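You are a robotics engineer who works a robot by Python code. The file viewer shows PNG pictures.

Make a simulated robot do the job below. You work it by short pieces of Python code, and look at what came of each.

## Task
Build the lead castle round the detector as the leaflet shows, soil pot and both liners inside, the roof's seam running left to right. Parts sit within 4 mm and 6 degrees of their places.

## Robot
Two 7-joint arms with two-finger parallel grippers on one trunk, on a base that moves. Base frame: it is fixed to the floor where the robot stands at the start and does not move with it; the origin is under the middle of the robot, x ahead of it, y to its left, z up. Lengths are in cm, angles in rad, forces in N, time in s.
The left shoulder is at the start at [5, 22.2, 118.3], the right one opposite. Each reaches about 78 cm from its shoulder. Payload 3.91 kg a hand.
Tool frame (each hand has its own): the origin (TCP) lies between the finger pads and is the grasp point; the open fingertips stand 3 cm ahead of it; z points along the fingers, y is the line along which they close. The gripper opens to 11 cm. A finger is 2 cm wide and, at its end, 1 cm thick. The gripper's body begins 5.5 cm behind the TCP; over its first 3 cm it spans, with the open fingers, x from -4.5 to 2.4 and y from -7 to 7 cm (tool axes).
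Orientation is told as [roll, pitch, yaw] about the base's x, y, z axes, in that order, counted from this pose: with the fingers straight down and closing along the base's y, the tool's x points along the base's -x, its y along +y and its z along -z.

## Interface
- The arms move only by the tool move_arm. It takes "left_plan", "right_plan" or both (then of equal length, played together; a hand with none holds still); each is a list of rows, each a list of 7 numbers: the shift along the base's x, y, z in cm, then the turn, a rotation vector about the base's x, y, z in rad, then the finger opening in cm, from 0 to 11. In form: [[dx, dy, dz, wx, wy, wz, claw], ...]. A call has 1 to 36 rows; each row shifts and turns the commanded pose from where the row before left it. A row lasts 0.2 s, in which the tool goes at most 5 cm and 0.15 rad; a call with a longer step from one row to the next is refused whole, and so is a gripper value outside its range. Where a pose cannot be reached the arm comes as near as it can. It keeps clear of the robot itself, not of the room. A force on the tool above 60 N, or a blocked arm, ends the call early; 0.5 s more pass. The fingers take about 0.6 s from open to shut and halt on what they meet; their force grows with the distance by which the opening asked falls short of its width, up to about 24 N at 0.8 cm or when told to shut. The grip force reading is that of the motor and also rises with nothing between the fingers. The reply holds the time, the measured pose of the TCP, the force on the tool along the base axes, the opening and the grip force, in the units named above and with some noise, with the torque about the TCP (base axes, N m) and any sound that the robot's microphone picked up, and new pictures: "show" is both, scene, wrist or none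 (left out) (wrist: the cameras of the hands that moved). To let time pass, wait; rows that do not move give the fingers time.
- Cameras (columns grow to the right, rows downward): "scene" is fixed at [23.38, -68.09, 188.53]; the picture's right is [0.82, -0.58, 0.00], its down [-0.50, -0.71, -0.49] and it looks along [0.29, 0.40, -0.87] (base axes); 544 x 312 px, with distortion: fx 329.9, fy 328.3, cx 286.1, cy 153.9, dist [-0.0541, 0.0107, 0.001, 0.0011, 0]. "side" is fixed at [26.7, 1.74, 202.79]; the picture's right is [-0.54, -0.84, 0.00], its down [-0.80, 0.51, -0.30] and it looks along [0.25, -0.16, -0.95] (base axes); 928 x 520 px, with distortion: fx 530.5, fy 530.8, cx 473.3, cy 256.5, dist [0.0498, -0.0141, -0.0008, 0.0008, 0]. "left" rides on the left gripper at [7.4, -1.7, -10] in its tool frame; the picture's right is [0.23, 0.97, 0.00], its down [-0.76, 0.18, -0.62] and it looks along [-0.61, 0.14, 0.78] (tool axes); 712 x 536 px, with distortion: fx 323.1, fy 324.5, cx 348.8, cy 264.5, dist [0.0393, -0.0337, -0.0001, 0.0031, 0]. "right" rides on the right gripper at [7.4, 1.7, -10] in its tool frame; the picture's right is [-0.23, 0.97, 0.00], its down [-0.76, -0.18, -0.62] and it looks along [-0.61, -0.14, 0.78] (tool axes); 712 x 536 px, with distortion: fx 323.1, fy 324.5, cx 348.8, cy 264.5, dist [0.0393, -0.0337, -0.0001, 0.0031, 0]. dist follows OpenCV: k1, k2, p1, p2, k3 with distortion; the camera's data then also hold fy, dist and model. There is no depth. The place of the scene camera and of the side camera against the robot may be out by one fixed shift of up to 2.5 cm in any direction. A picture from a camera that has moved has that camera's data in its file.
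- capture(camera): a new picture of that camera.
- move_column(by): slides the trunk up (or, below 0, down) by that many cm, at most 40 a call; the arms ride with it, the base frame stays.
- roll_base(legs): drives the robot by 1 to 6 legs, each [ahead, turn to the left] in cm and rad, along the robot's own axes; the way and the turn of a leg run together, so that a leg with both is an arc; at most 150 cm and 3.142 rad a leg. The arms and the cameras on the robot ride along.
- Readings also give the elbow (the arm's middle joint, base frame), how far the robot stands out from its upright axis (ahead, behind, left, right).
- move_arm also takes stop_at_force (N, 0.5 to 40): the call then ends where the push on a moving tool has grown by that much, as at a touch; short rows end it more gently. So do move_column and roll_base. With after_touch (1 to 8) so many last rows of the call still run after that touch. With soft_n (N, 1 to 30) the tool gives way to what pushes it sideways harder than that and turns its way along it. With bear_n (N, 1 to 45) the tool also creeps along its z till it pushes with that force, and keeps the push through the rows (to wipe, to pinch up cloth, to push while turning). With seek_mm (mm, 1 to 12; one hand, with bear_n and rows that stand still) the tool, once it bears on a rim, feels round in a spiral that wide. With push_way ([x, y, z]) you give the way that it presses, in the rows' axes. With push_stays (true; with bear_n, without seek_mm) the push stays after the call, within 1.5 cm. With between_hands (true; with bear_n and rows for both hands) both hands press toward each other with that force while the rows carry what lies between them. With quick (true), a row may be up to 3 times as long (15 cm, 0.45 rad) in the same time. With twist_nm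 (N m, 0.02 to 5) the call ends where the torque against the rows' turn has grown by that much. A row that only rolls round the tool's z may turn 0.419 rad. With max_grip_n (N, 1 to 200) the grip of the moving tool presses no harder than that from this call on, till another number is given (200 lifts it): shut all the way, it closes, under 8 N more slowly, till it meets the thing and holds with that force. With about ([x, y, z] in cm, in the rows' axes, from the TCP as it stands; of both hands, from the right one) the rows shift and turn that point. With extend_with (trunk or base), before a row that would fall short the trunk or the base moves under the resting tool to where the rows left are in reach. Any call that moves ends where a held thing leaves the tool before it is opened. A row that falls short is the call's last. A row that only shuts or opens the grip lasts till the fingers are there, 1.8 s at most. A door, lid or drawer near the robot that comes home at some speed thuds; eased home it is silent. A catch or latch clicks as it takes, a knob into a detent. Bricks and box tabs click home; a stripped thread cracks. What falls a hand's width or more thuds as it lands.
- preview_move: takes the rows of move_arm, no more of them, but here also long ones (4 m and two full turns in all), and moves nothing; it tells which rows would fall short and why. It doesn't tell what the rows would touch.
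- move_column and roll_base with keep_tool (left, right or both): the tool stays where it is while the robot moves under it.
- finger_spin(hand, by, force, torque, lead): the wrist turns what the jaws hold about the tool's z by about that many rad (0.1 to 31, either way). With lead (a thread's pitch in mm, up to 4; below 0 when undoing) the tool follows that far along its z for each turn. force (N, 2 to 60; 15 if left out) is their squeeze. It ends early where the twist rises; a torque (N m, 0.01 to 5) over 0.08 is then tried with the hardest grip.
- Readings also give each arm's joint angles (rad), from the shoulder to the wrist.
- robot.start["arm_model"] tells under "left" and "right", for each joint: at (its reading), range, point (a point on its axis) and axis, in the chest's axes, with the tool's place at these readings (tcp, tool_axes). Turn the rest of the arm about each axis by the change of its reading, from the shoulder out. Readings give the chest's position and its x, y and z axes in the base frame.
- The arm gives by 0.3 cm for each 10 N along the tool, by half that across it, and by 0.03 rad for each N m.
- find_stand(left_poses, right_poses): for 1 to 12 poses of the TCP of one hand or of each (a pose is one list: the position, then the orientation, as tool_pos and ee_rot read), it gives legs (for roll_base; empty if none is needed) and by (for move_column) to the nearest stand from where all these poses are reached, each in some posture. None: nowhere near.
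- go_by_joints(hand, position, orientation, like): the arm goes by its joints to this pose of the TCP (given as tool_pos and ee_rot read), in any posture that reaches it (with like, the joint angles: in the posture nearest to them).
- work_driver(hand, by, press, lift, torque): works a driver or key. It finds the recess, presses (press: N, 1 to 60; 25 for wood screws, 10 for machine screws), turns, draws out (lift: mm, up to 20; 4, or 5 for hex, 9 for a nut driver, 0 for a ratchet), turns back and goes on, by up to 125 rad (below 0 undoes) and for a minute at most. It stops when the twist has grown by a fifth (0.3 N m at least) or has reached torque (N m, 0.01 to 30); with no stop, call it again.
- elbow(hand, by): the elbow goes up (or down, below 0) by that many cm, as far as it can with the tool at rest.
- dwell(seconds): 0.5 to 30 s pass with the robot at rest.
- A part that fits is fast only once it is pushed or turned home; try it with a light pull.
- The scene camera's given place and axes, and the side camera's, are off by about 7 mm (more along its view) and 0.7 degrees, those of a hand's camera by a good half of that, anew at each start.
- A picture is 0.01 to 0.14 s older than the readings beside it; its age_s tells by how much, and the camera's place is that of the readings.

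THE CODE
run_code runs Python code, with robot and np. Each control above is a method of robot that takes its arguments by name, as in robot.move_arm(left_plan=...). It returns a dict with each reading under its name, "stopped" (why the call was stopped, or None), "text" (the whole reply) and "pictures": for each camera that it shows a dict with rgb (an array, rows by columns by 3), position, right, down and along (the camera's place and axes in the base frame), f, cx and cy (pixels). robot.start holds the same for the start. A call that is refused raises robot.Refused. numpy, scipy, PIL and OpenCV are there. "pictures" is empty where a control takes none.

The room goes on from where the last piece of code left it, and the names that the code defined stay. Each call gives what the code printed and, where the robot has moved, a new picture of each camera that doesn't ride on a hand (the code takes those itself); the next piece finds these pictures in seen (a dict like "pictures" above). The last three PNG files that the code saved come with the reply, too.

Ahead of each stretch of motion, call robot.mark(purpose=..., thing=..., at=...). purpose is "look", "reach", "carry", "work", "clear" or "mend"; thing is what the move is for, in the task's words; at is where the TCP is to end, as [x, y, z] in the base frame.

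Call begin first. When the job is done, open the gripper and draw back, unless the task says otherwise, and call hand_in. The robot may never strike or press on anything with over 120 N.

Request:
begin()

```text
The code runs in /workdir/runs/start0.
t: 0.0
left_tool_pos: [40.14, 5.04, 120.01]
left_ee_rot: [0.001, 0.001, 0.001]
left_ft_force: [-0.2, 0.8, 0.0]
left_torque: [0.0, -0.02, 0.01]
left_grip_width: 11.01
left_grasp_force: 0.1
left_joint angles: [2.021, 0.367, -1.461, 1.573, -1.138, 1.826, -1.854]
left_elbow: [30.75, 30.92, 130.63]
right_tool_pos: [32.51, -29.22, 122.87]
right_ee_rot: [-0.001, 0.001, 0.001]
right_ft_force: [-0.4, -0.7, -0.3]
right_torque: [-0.03, 0.02, -0.02]
right_grip_width: 11.0
right_grasp_force: 0.2
right_joint angles: [-0.154, 2.201, 0.654, 1.918, -0.824, 1.716, -2.475]
right_elbow: [9.37, -45.53, 136.49]
trunk travel left (down, up): [-42.5, 5.7]
robot x, y, heading: [0.22, -0.37, -0.0]
stands out: [44.6, 29.3, 37.1, 53.0]
chest position: [0.05, -0.08, 118.23]
chest axes: [[1.0, 0.0, 0.0], [0.0, 1.0, 0.0], [0.0, 0.0, 1.0]]
at 0 s; pictures: scene, side
```

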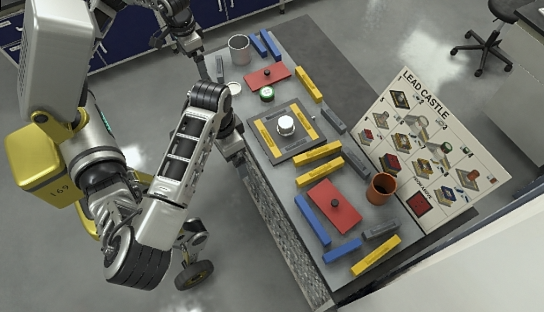

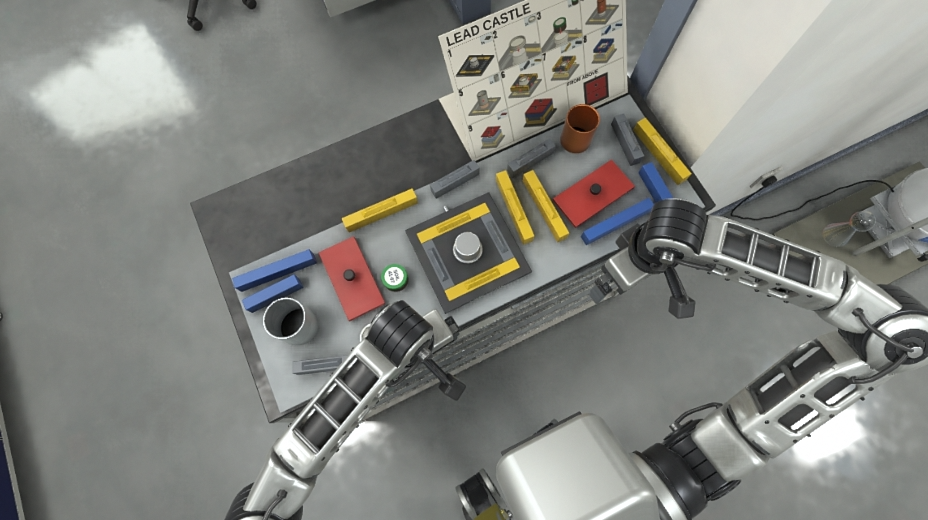

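```python
from PIL import Image
import cv2, json
print(robot.start.keys())
for k,v in robot.start.items():
    if k not in('pictures','text'): print(k,v)
P=robot.start['pictures']
for c in P:
    print(c,{k:v for k,v in P[c].items() if k!='rgb'})
def crop(rgb,box,s,name):
    im=Image.fromarray(rgb).crop(box); im=im.resize((int(im.width*s),int(im.height*s)),Image.LANCZOS); im.save(name)
crop(P['side']['rgb'],(420,0,660,170),5,'a.png')
crop(P['scene']['rgb'],(340,55,520,235),6,'b.png')
crop(P['side']['rgb'],(200,80,730,420),3,'c.png')
```

```text
dict_keys(['stopped', 'text', 't', 'left_tool_pos', 'left_ee_rot', 'left_ft_force', 'left_torque', 'left_grip_width', 'left_grasp_force', 'left_joint angles', 'left_elbow', 'right_tool_pos', 'right_ee_rot', 'right_ft_force', 'right_torque', 'right_grip_width', 'right_grasp_force', 'right_joint angles', 'right_elbow', 'trunk travel left (down, up)', 'robot x, y, heading', 'stands out', 'chest position', 'chest axes', 'pictures', 'arm_model'])
stopped None
t 0.0
left_tool_pos [40.14, 5.04, 120.01]
left_ee_rot [0.001, 0.001, 0.001]
left_ft_force [-0.2, 0.8, 0.0]
left_torque [0.0, -0.02, 0.01]
left_grip_width 11.01
left_grasp_force 0.1
left_joint angles [2.021, 0.367, -1.461, 1.573, -1.138, 1.826, -1.854]
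left_elbow [30.75, 30.92, 130.63]
right_tool_pos [32.51, -29.22, 122.87]
right_ee_rot [-0.001, 0.001, 0.001]
right_ft_force [-0.4, -0.7, -0.3]
right_torque [-0.03, 0.02, -0.02]
right_grip_width 11.0
right_grasp_force 0.2
right_joint angles [-0.154, 2.201, 0.654, 1.918, -0.824, 1.716, -2.475]
right_elbow [9.37, -45.53, 136.49]
trunk travel left (down, up) [-42.5, 5.7]
robot x, y, heading [0.22, -0.37, -0.0]
stands out [44.6, 29.3, 37.1, 53.0]
chest position [0.05, -0.08, 118.23]
chest axes [[1.0, 0.0, 0.0], [0.0, 1.0, 0.0], [0.0, 0.0, 1.0]]
arm_model {'left': {'at': [2.02092, 0.36687, -1.46067, 1.57307, -1.13743, 1.82596, -1.85354], 'range': [[-1.15192, 2.96706], [-0.40143, 2.56563], [-2.56563, 2.56563], [0.03491, 2.51327], [-2.86234, 2.86234], [-2.00713, 2.00713], [-3.00197, 3.00197]], 'point': [[5.0, 15.78, 0.0], [5.0, 22.22, 0.0], [12.5, 25.43, 3.63], [30.56, 31.04, 12.59], [34.74, 23.2, 15.74], [40.06, 5.02, 20.7], [40.06, 5.01, 15.2]], 'axis': [[0.0, -1.0, 0.0], [-0.435, 0.0, 0.9004], [-0.8405, -0.3588, -0.4061], [0.4679, -0.1026, -0.8778], [-0.2714, 0.9286, -0.2532], [0.9598, 0.2806, 0.0003], [-0.0005, 0.0007, 1.0]], 'slides': [False, False, False, False, False, False, False], 'tcp': [40.07, 5.0, 1.7], 'tool_axes': [[-1.0, -0.0017, -0.0005], [-0.0017, 1.0, -0.0007], [0.0005, -0.0007, -1.0]]}, 'right': {'at': [-0.15307, 2.20121, 0.6538, 1.91742, -0.82467, 1.71601, -2.47505], 'range': [[-1.15192, 2.96706], [-0.40143, 2.56563], [-2.56563, 2.56563], [0.03491, 2.51327], [-2.86234, 2.86234], [-2.00713, 2.00713], [-3.00197, 3.00197]], 'point': [[5.0, -15.78, 0.0], [5.0, -22.22, 0.0], [5.8, -29.44, 5.2], [9.39, -45.55, 18.07], [17.31, -41.18, 20.75], [32.55, -29.21, 23.58], [32.55, -29.21, 18.08]], 'axis': [[0.0, -1.0, 0.0], [-0.9883, 0.0, 0.1524], [0.0899, -0.8078, 0.5826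], [-0.5033, 0.468, 0.7264], [0.7777, 0.6117, 0.1449], [-0.6182, 0.786, -0.0002], [0.0002, -0.0001, -1.0]], 'slides': [False, False, False, False, False, False, False], 'tcp': [32.55, -29.21, 4.58], 'tool_axes': [[-1.0, 0.0001, -0.0002], [0.0001, 1.0, -0.0001], [0.0002, -0.0001, -1.0]]}}
scene {'position': array([ 23.38, -68.09, 188.53]), 'right': array([ 0.8151, -0.5793,  0.    ]), 'down': array([-0.5042, -0.7094, -0.4925]), 'along': array([ 0.2853,  0.4015, -0.8703]), 'f': 329.9, 'cx': 286.1, 'cy': 153.9, 'fy': 328.3, 'dist': array([-0.0541,  0.0107,  0.001 ,  0.0011,  0.    ]), 'model': 'radial', 'age_s': 0.025}
right {'position': array([ 25.1 , -27.32, 132.94]), 'right': array([ 2.270e-01,  9.739e-01, -6.000e-04]), 'down': array([ 0.7614, -0.1772,  0.6237]), 'along': array([ 0.6072, -0.142 , -0.7817]), 'f': 323.1, 'cx': 348.8, 'cy': 264.5, 'fy': 324.5, 'dist': array([ 0.0393, -0.0337, -0.0001,  0.0031,  0.    ]), 'model': 'radial', 'age_s': 0.051}
left {'position': array([ 32.75,   3.33, 129.95]), 'right': array([-0.2292,  0.9734, -0.    ]), 'down': array([0.7618, 0.1793, 0.6226]), 'along': array([ 0.606 ,  0.1426, -0.7825]), 'f': 323.1, 'cx': 348.8, 'cy': 264.5, 'fy': 324.5, 'dist': array([ 0.0393, -0.0337, -0.0001,  0.0031,  0.    ]), 'model': 'radial', 'age_s': 0.048}
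side {'position': array([ 26.7 ,   1.74, 202.79]), 'right': array([-0.5397, -0.8418,  0.    ]), 'down': array([-0.8026,  0.5146, -0.3017]), 'along': array([ 0.254 , -0.1628, -0.9534]), 'f': 530.5, 'cx': 473.3, 'cy': 256.5, 'fy': 530.8, 'dist': array([ 0.0498, -0.0141, -0.0008,  0.0008,  0.    ]), 'model': 'radial', 'age_s': 0.025}
at 0 s; pictures: a.png, b.png, c.png
```

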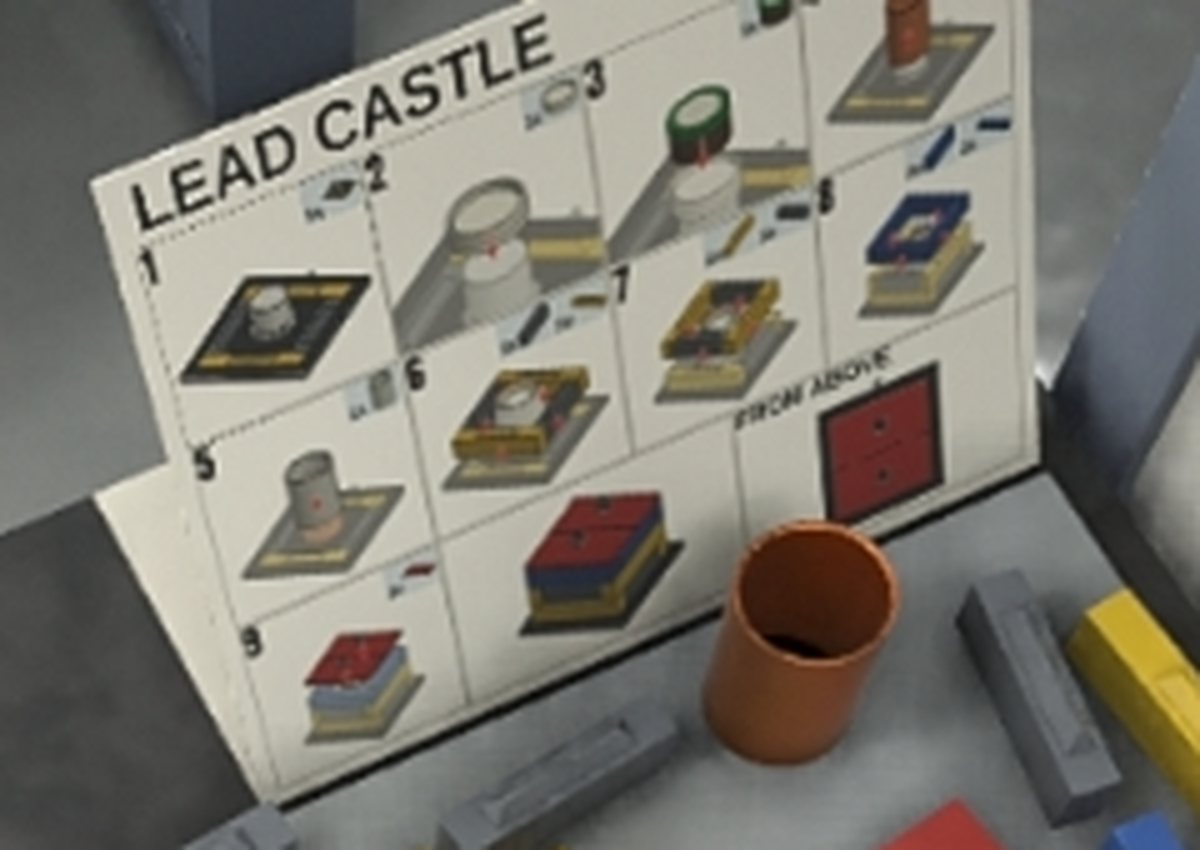

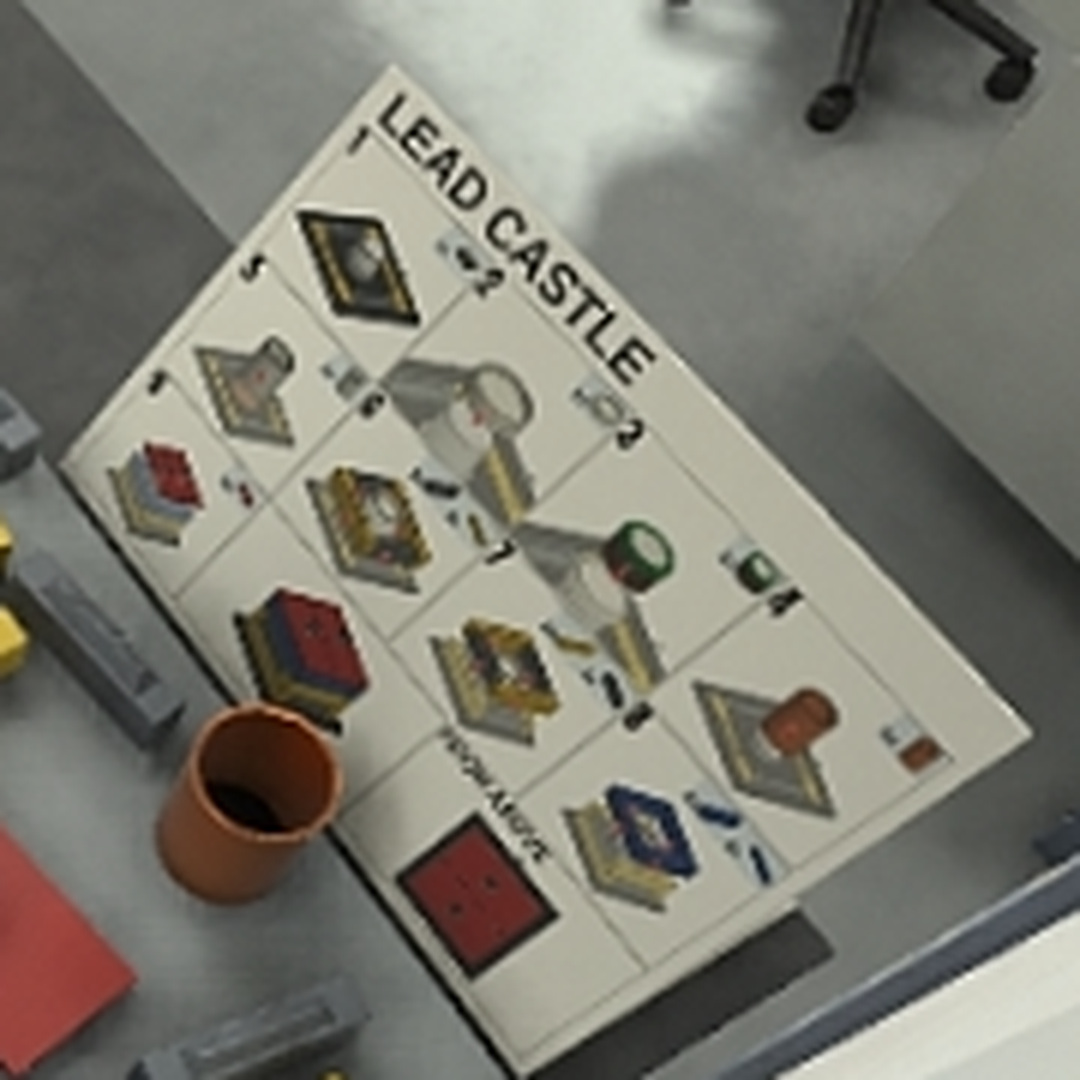

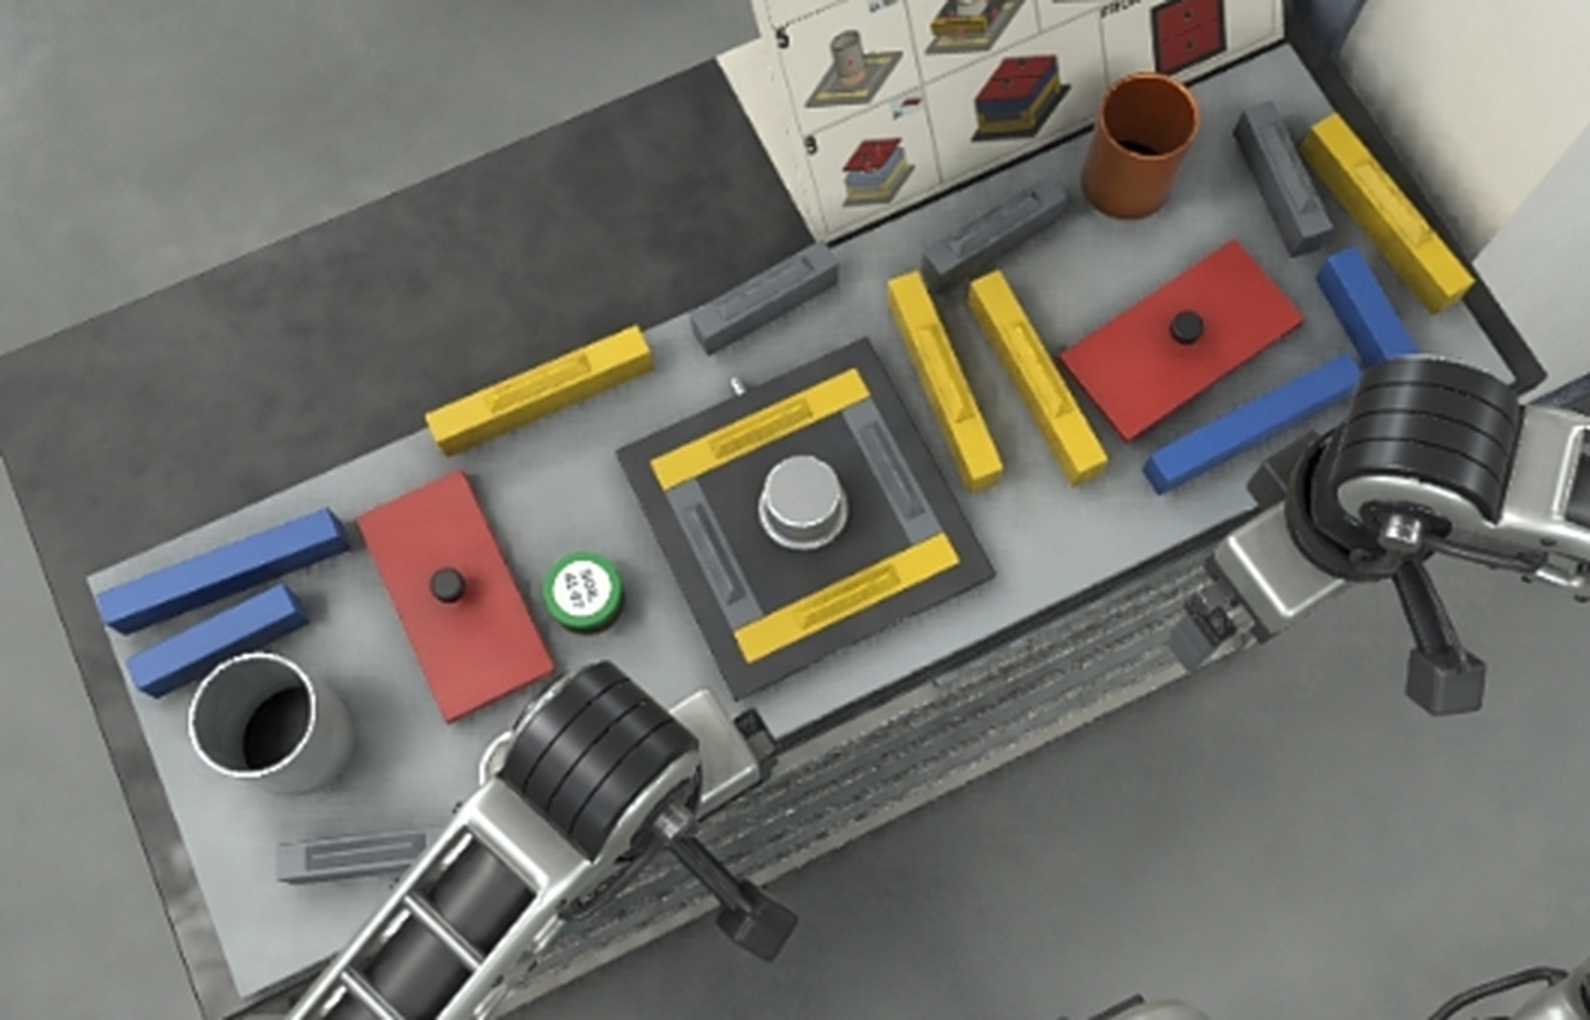

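```python
for c in ('left','right'):
    r=robot.capture(camera=c)
    print(r.keys(), r['text'][:300])
    Image.fromarray(r['pictures'][c]['rgb']).resize((1424,1072),Image.LANCZOS).save(c+'.png')
    P[c+'0']=r['pictures'][c]
```

```text
dict_keys(['stopped', 'text', 'taken', 'pictures']) taken
dict_keys(['stopped', 'text', 'taken', 'pictures']) taken
at 0 s; pictures: left.png, right.png
```

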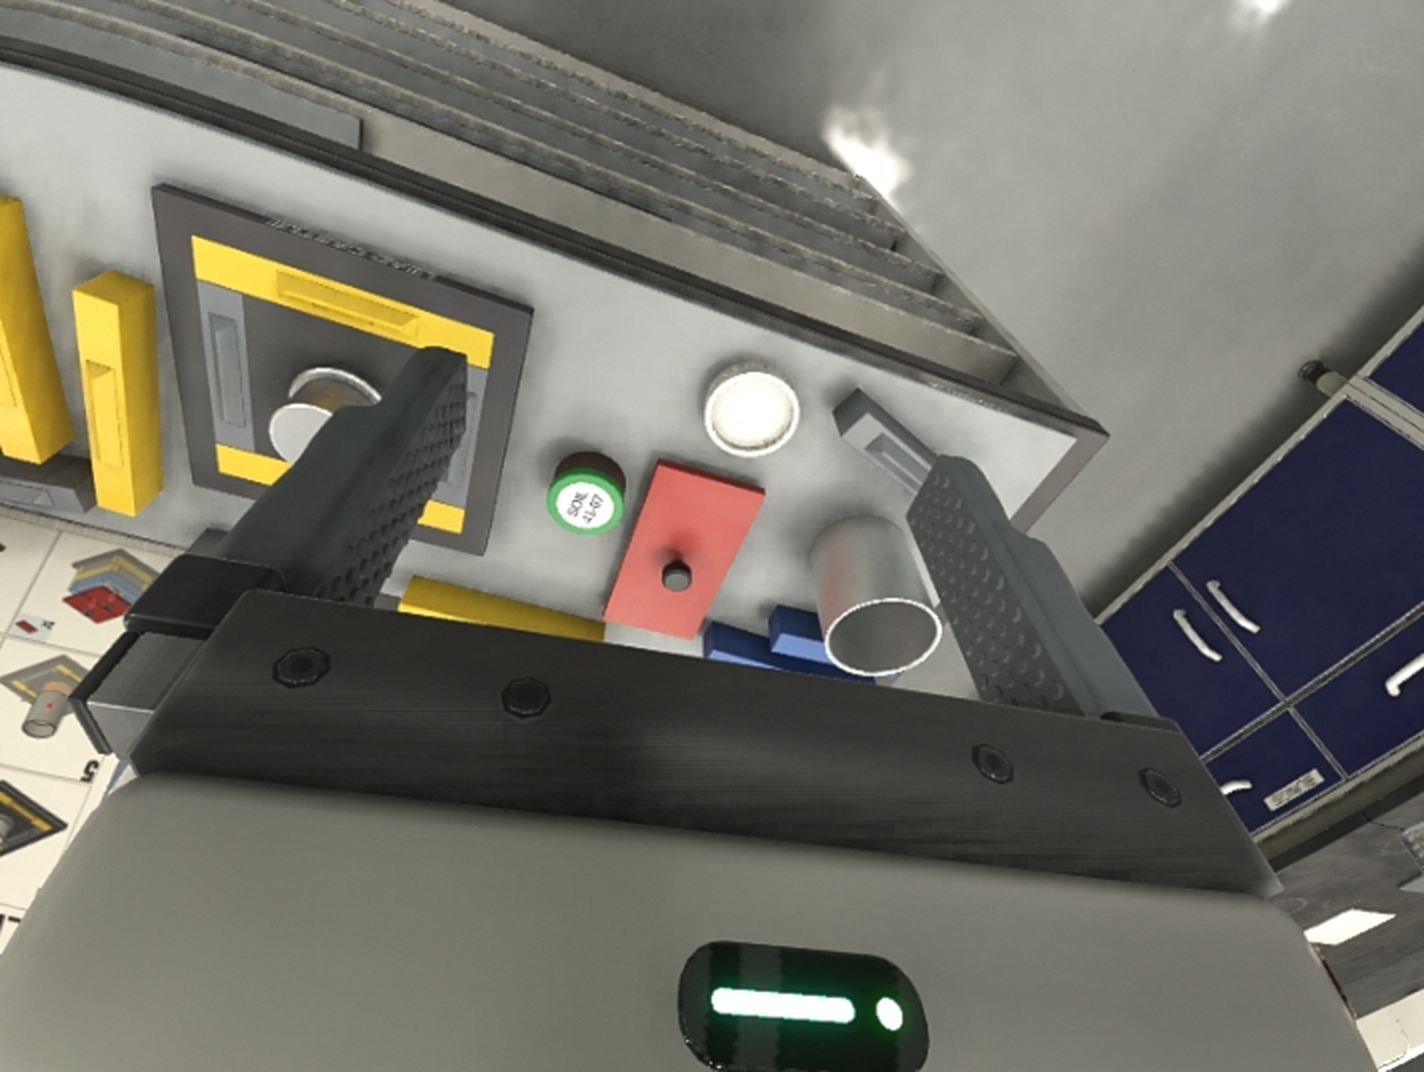

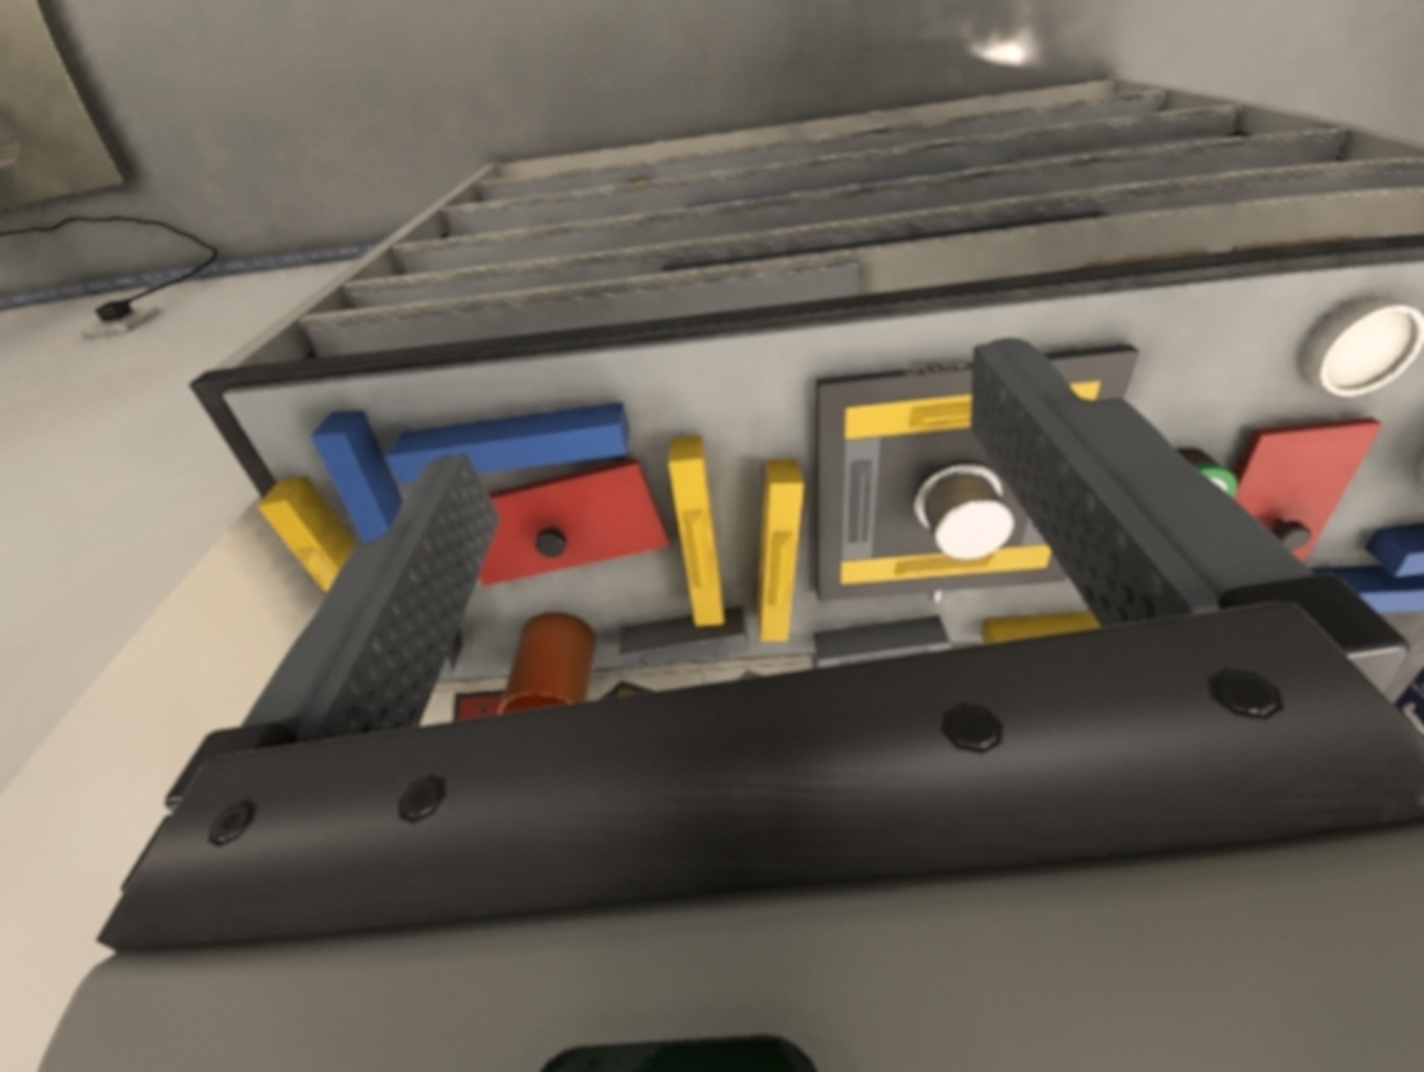

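```python
def avg(c,n=12):
    A=[];
    for i in range(n):
        p=robot.capture(camera=c)['pictures'][c]; A.append(p['rgb'].astype(np.float32))
    p=dict(p); p['rgb']=np.clip(np.mean(A,0),0,255).round().astype(np.uint8); p['f32']=np.mean(A,0)
    print(c,np.std(A,0).mean())
    return p
S0={c:avg(c) for c in ('side','scene','left','right')}
def K(p): return np.array([[p['f'],0,p['cx']],[0,p['fy'],p['cy']],[0,0,1.]])
def Rm(p): return np.array([p['right'],p['down'],p['along']],float)
def proj(p,X):
    X=np.atleast_2d(np.array(X,float)); Y=(X-p['position'])@Rm(p).T
    x=Y[:,0]/Y[:,2]; y=Y[:,1]/Y[:,2]; k1,k2,p1,p2,k3=p['dist']; r2=x*x+y*y
    d=1+k1*r2+k2*r2*r2+k3*r2**3
    return np.c_[p['f']*(x*d+2*p1*x*y+p2*(r2+2*x*x))+p['cx'], p['fy']*(y*d+p1*(r2+2*y*y)+2*p2*x*y)+p['cy']]
def ray(p,uv):
    uv=np.array(uv,float).reshape(-1,1,2)
    n=cv2.undistortPointsIter(uv,K(p),np.array(p['dist'],float),None,None,(3,50,1e-9)).reshape(-1,2)
    d=np.c_[n,np.ones(len(n))]@Rm(p); return d/np.linalg.norm(d,axis=1)[:,None]
def onz(p,uv,z):
    d=ray(p,uv); t=(z-p['position'][2])/d[:,2]; return p['position']+d*t[:,None]
def tri(obs):
    A=np.zeros((3,3));b=np.zeros(3)
    for p,uv in obs:
        d=ray(p,uv)[0]; M=np.eye(3)-np.outer(d,d); A+=M; b+=M@p['position']
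    X=np.linalg.solve(A,b); return X,[np.round(proj(p,X)[0]-uv,1) for p,uv in obs]
# leaflet corners
sc=S0['scene']; sd=S0['side']
TL_sc=(340+393/6,55+62/6); TR_sc=(340+1033/6,55+735/6); BL_sc=(340+62/6,55+462/6); BR_sc=(340+520/6,55+1078/6)
TL_sd=(420+90/5,182/5); BL_sd=(420+272/5,810/5); BR_sd=(420+1040/5,465/5)
o=np.array([.5,.5])
TL=tri([(sc,np.array(TL_sc)-o),(sd,np.array(TL_sd)-o)]);BL=tri([(sc,np.array(BL_sc)-o),(sd,np.array(BL_sd)-o)]);BR=tri([(sc,np.array(BR_sc)-o),(sd,np.array(BR_sd)-o)])
print(TL,BL,BR)
TL,BL,BR=TL[0],BL[0],BR[0]
def rect(p,O,U,V,w,h,interp=cv2.INTER_LANCZOS4):
    g=np.mgrid[0:h,0:w]; X=O+(g[1].reshape(-1,1)/w)*U+(g[0].reshape(-1,1)/h)*V
    uv=proj(p,X).astype(np.float32).reshape(h,w,2)
    return cv2.remap(p['rgb'],uv[...,0],uv[...,1],interp)
Image.fromarray(rect(sd,TL,BR-BL,BL-TL,1500,1250)).save('a.png')
Image.fromarray(rect(sc,TL,BR-BL,BL-TL,1500,1250)).save('b.png')
```

```text
side 0.7289945
scene 0.71635574
left 3.57648
right 5.646043
(array([ 91.31849264, -31.22269136, 117.94037811]), [array([-2.6,  2. ]), array([-1.3, -5. ])]) (array([ 76.25835562, -29.69531925,  93.44317572]), [array([-3.1,  2. ]), array([-1.8, -5.2])]) (array([ 71.32729373, -70.0785853 ,  93.47543457]), [array([-2.7,  1.5]), array([-1.1, -3.6])])
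at 0 s; pictures: a.png, b.png
```

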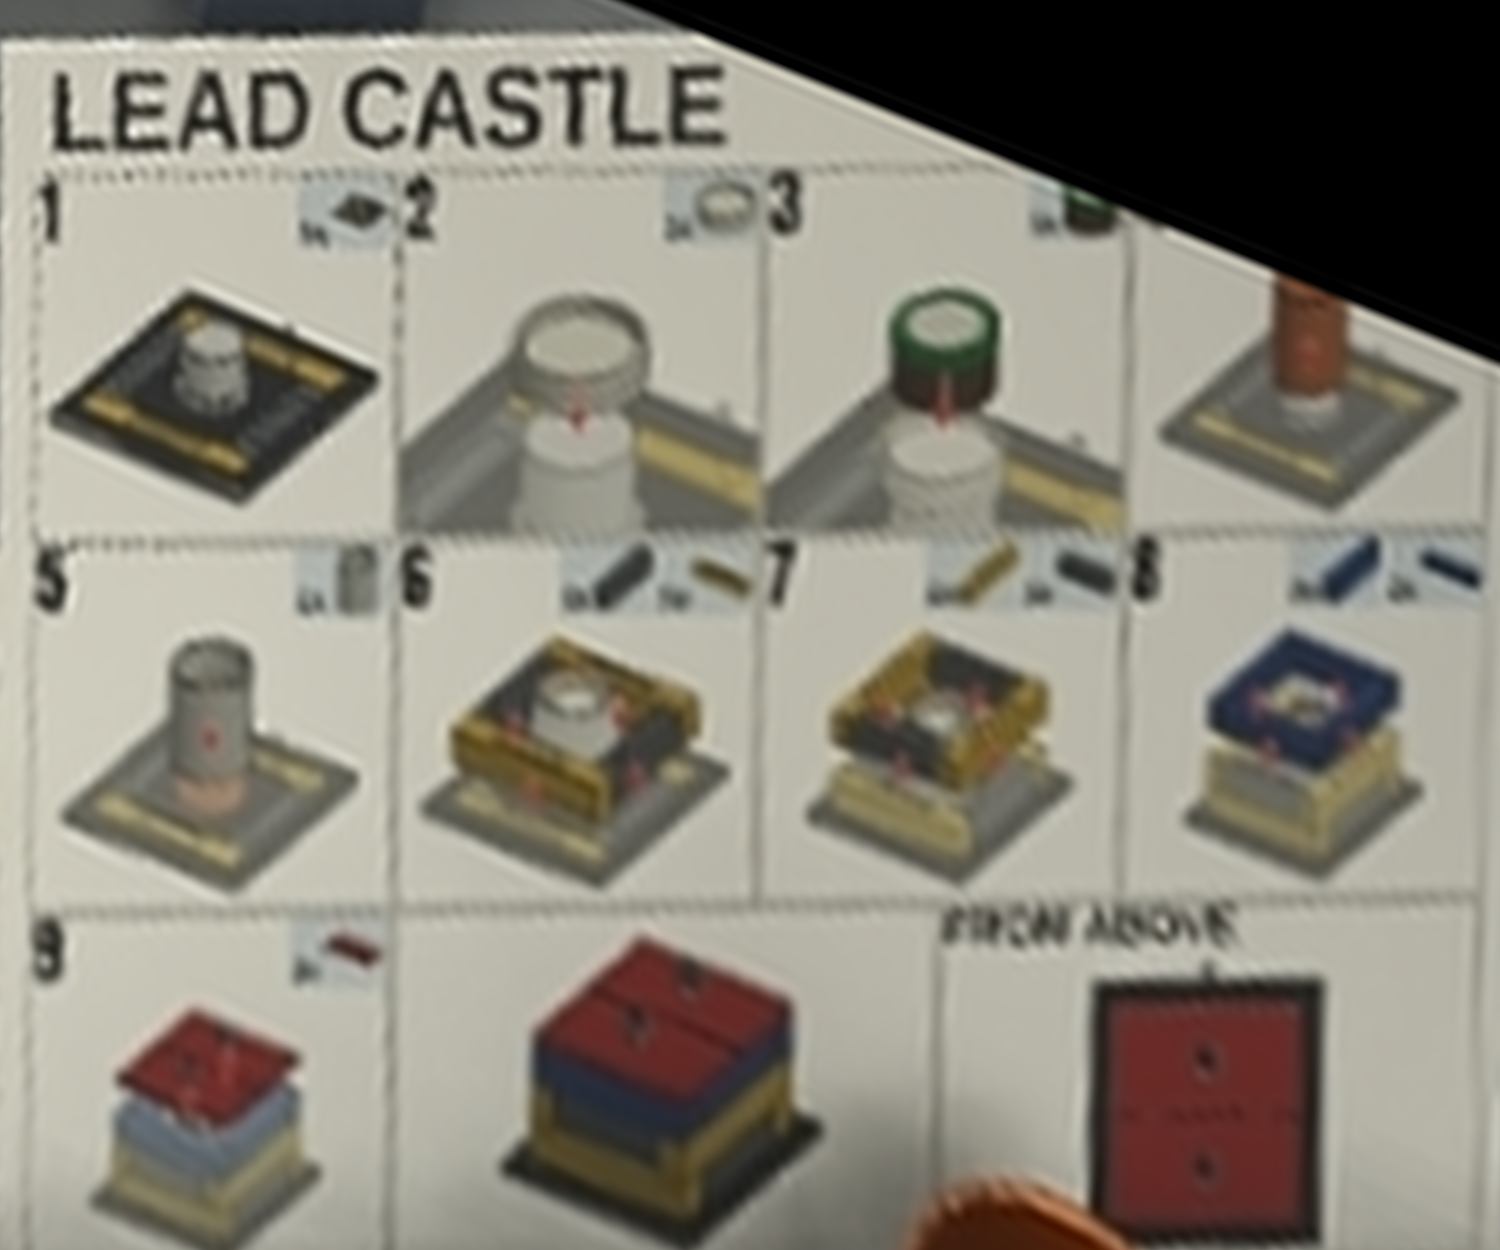

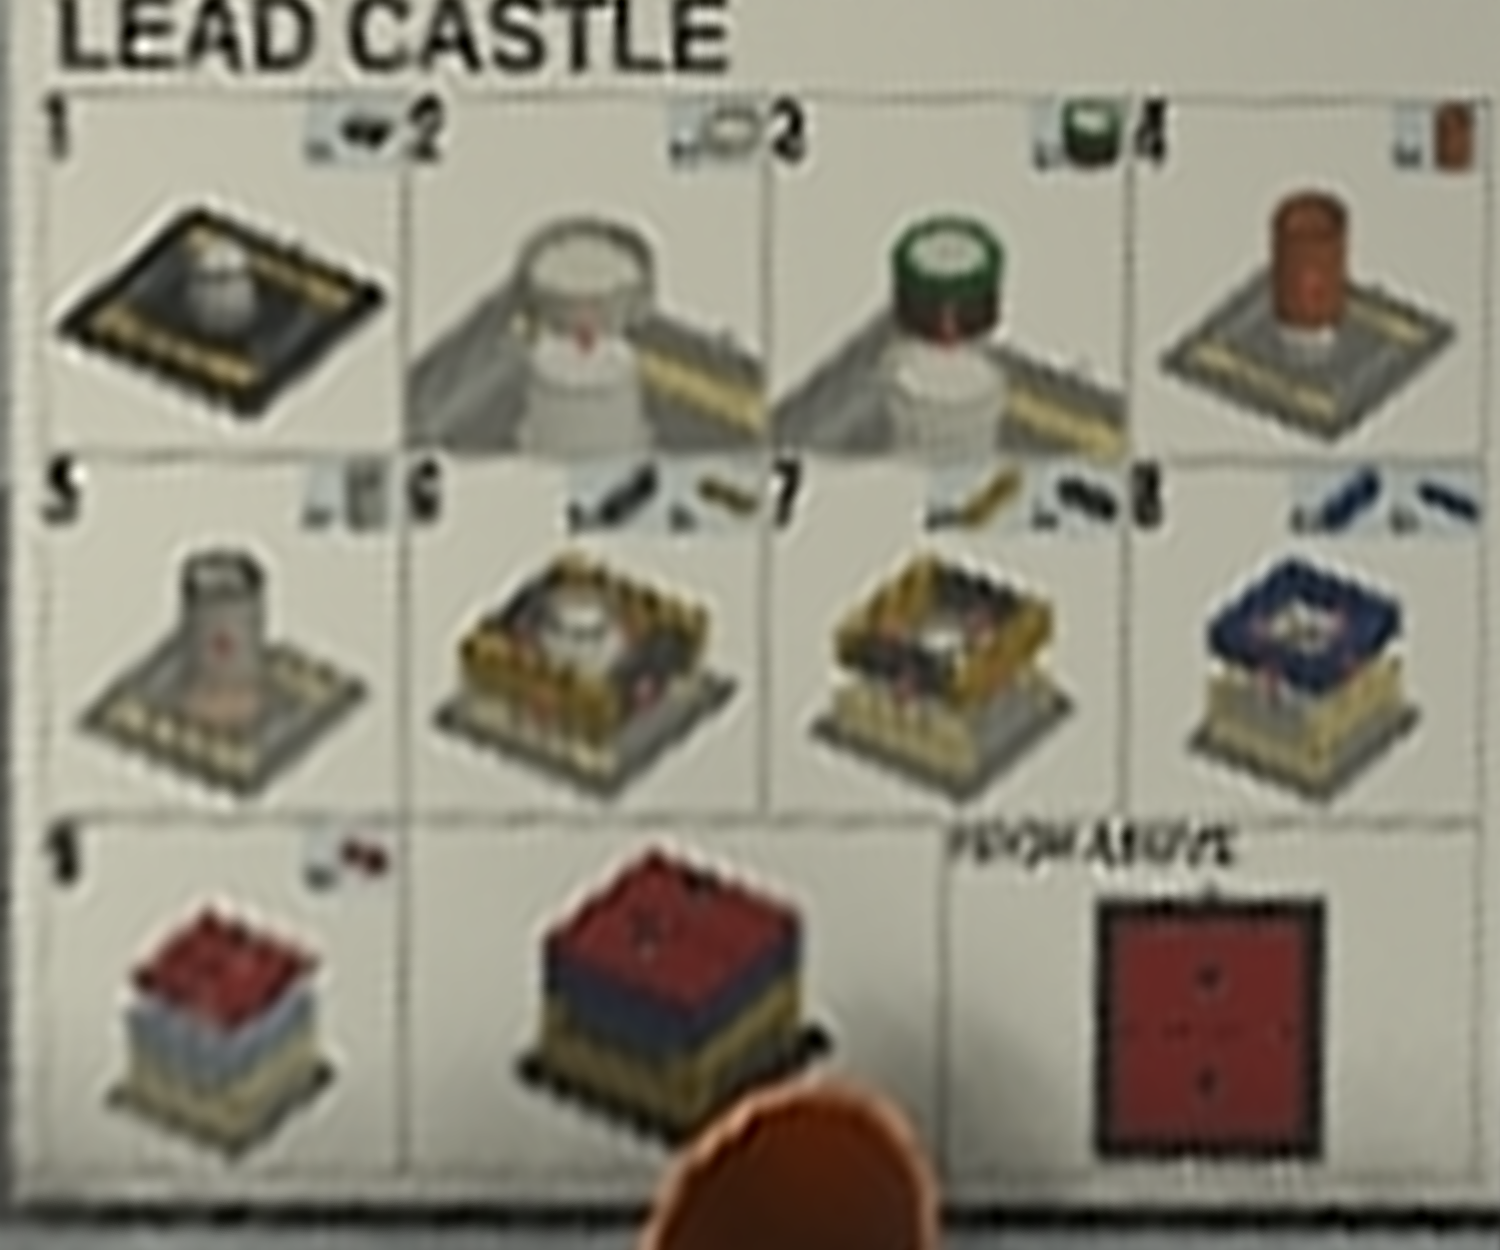

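```python
crop(S0['scene']['rgb'],(200,15,420,290),5,'a.png')
crop(S0['left']['rgb'],(0,70,520,350),3,'b.png')
crop(S0['right']['rgb'],(90,130,712,370),3,'c.png')
```

```text
at 0 s; pictures: a.png, b.png, c.png
```

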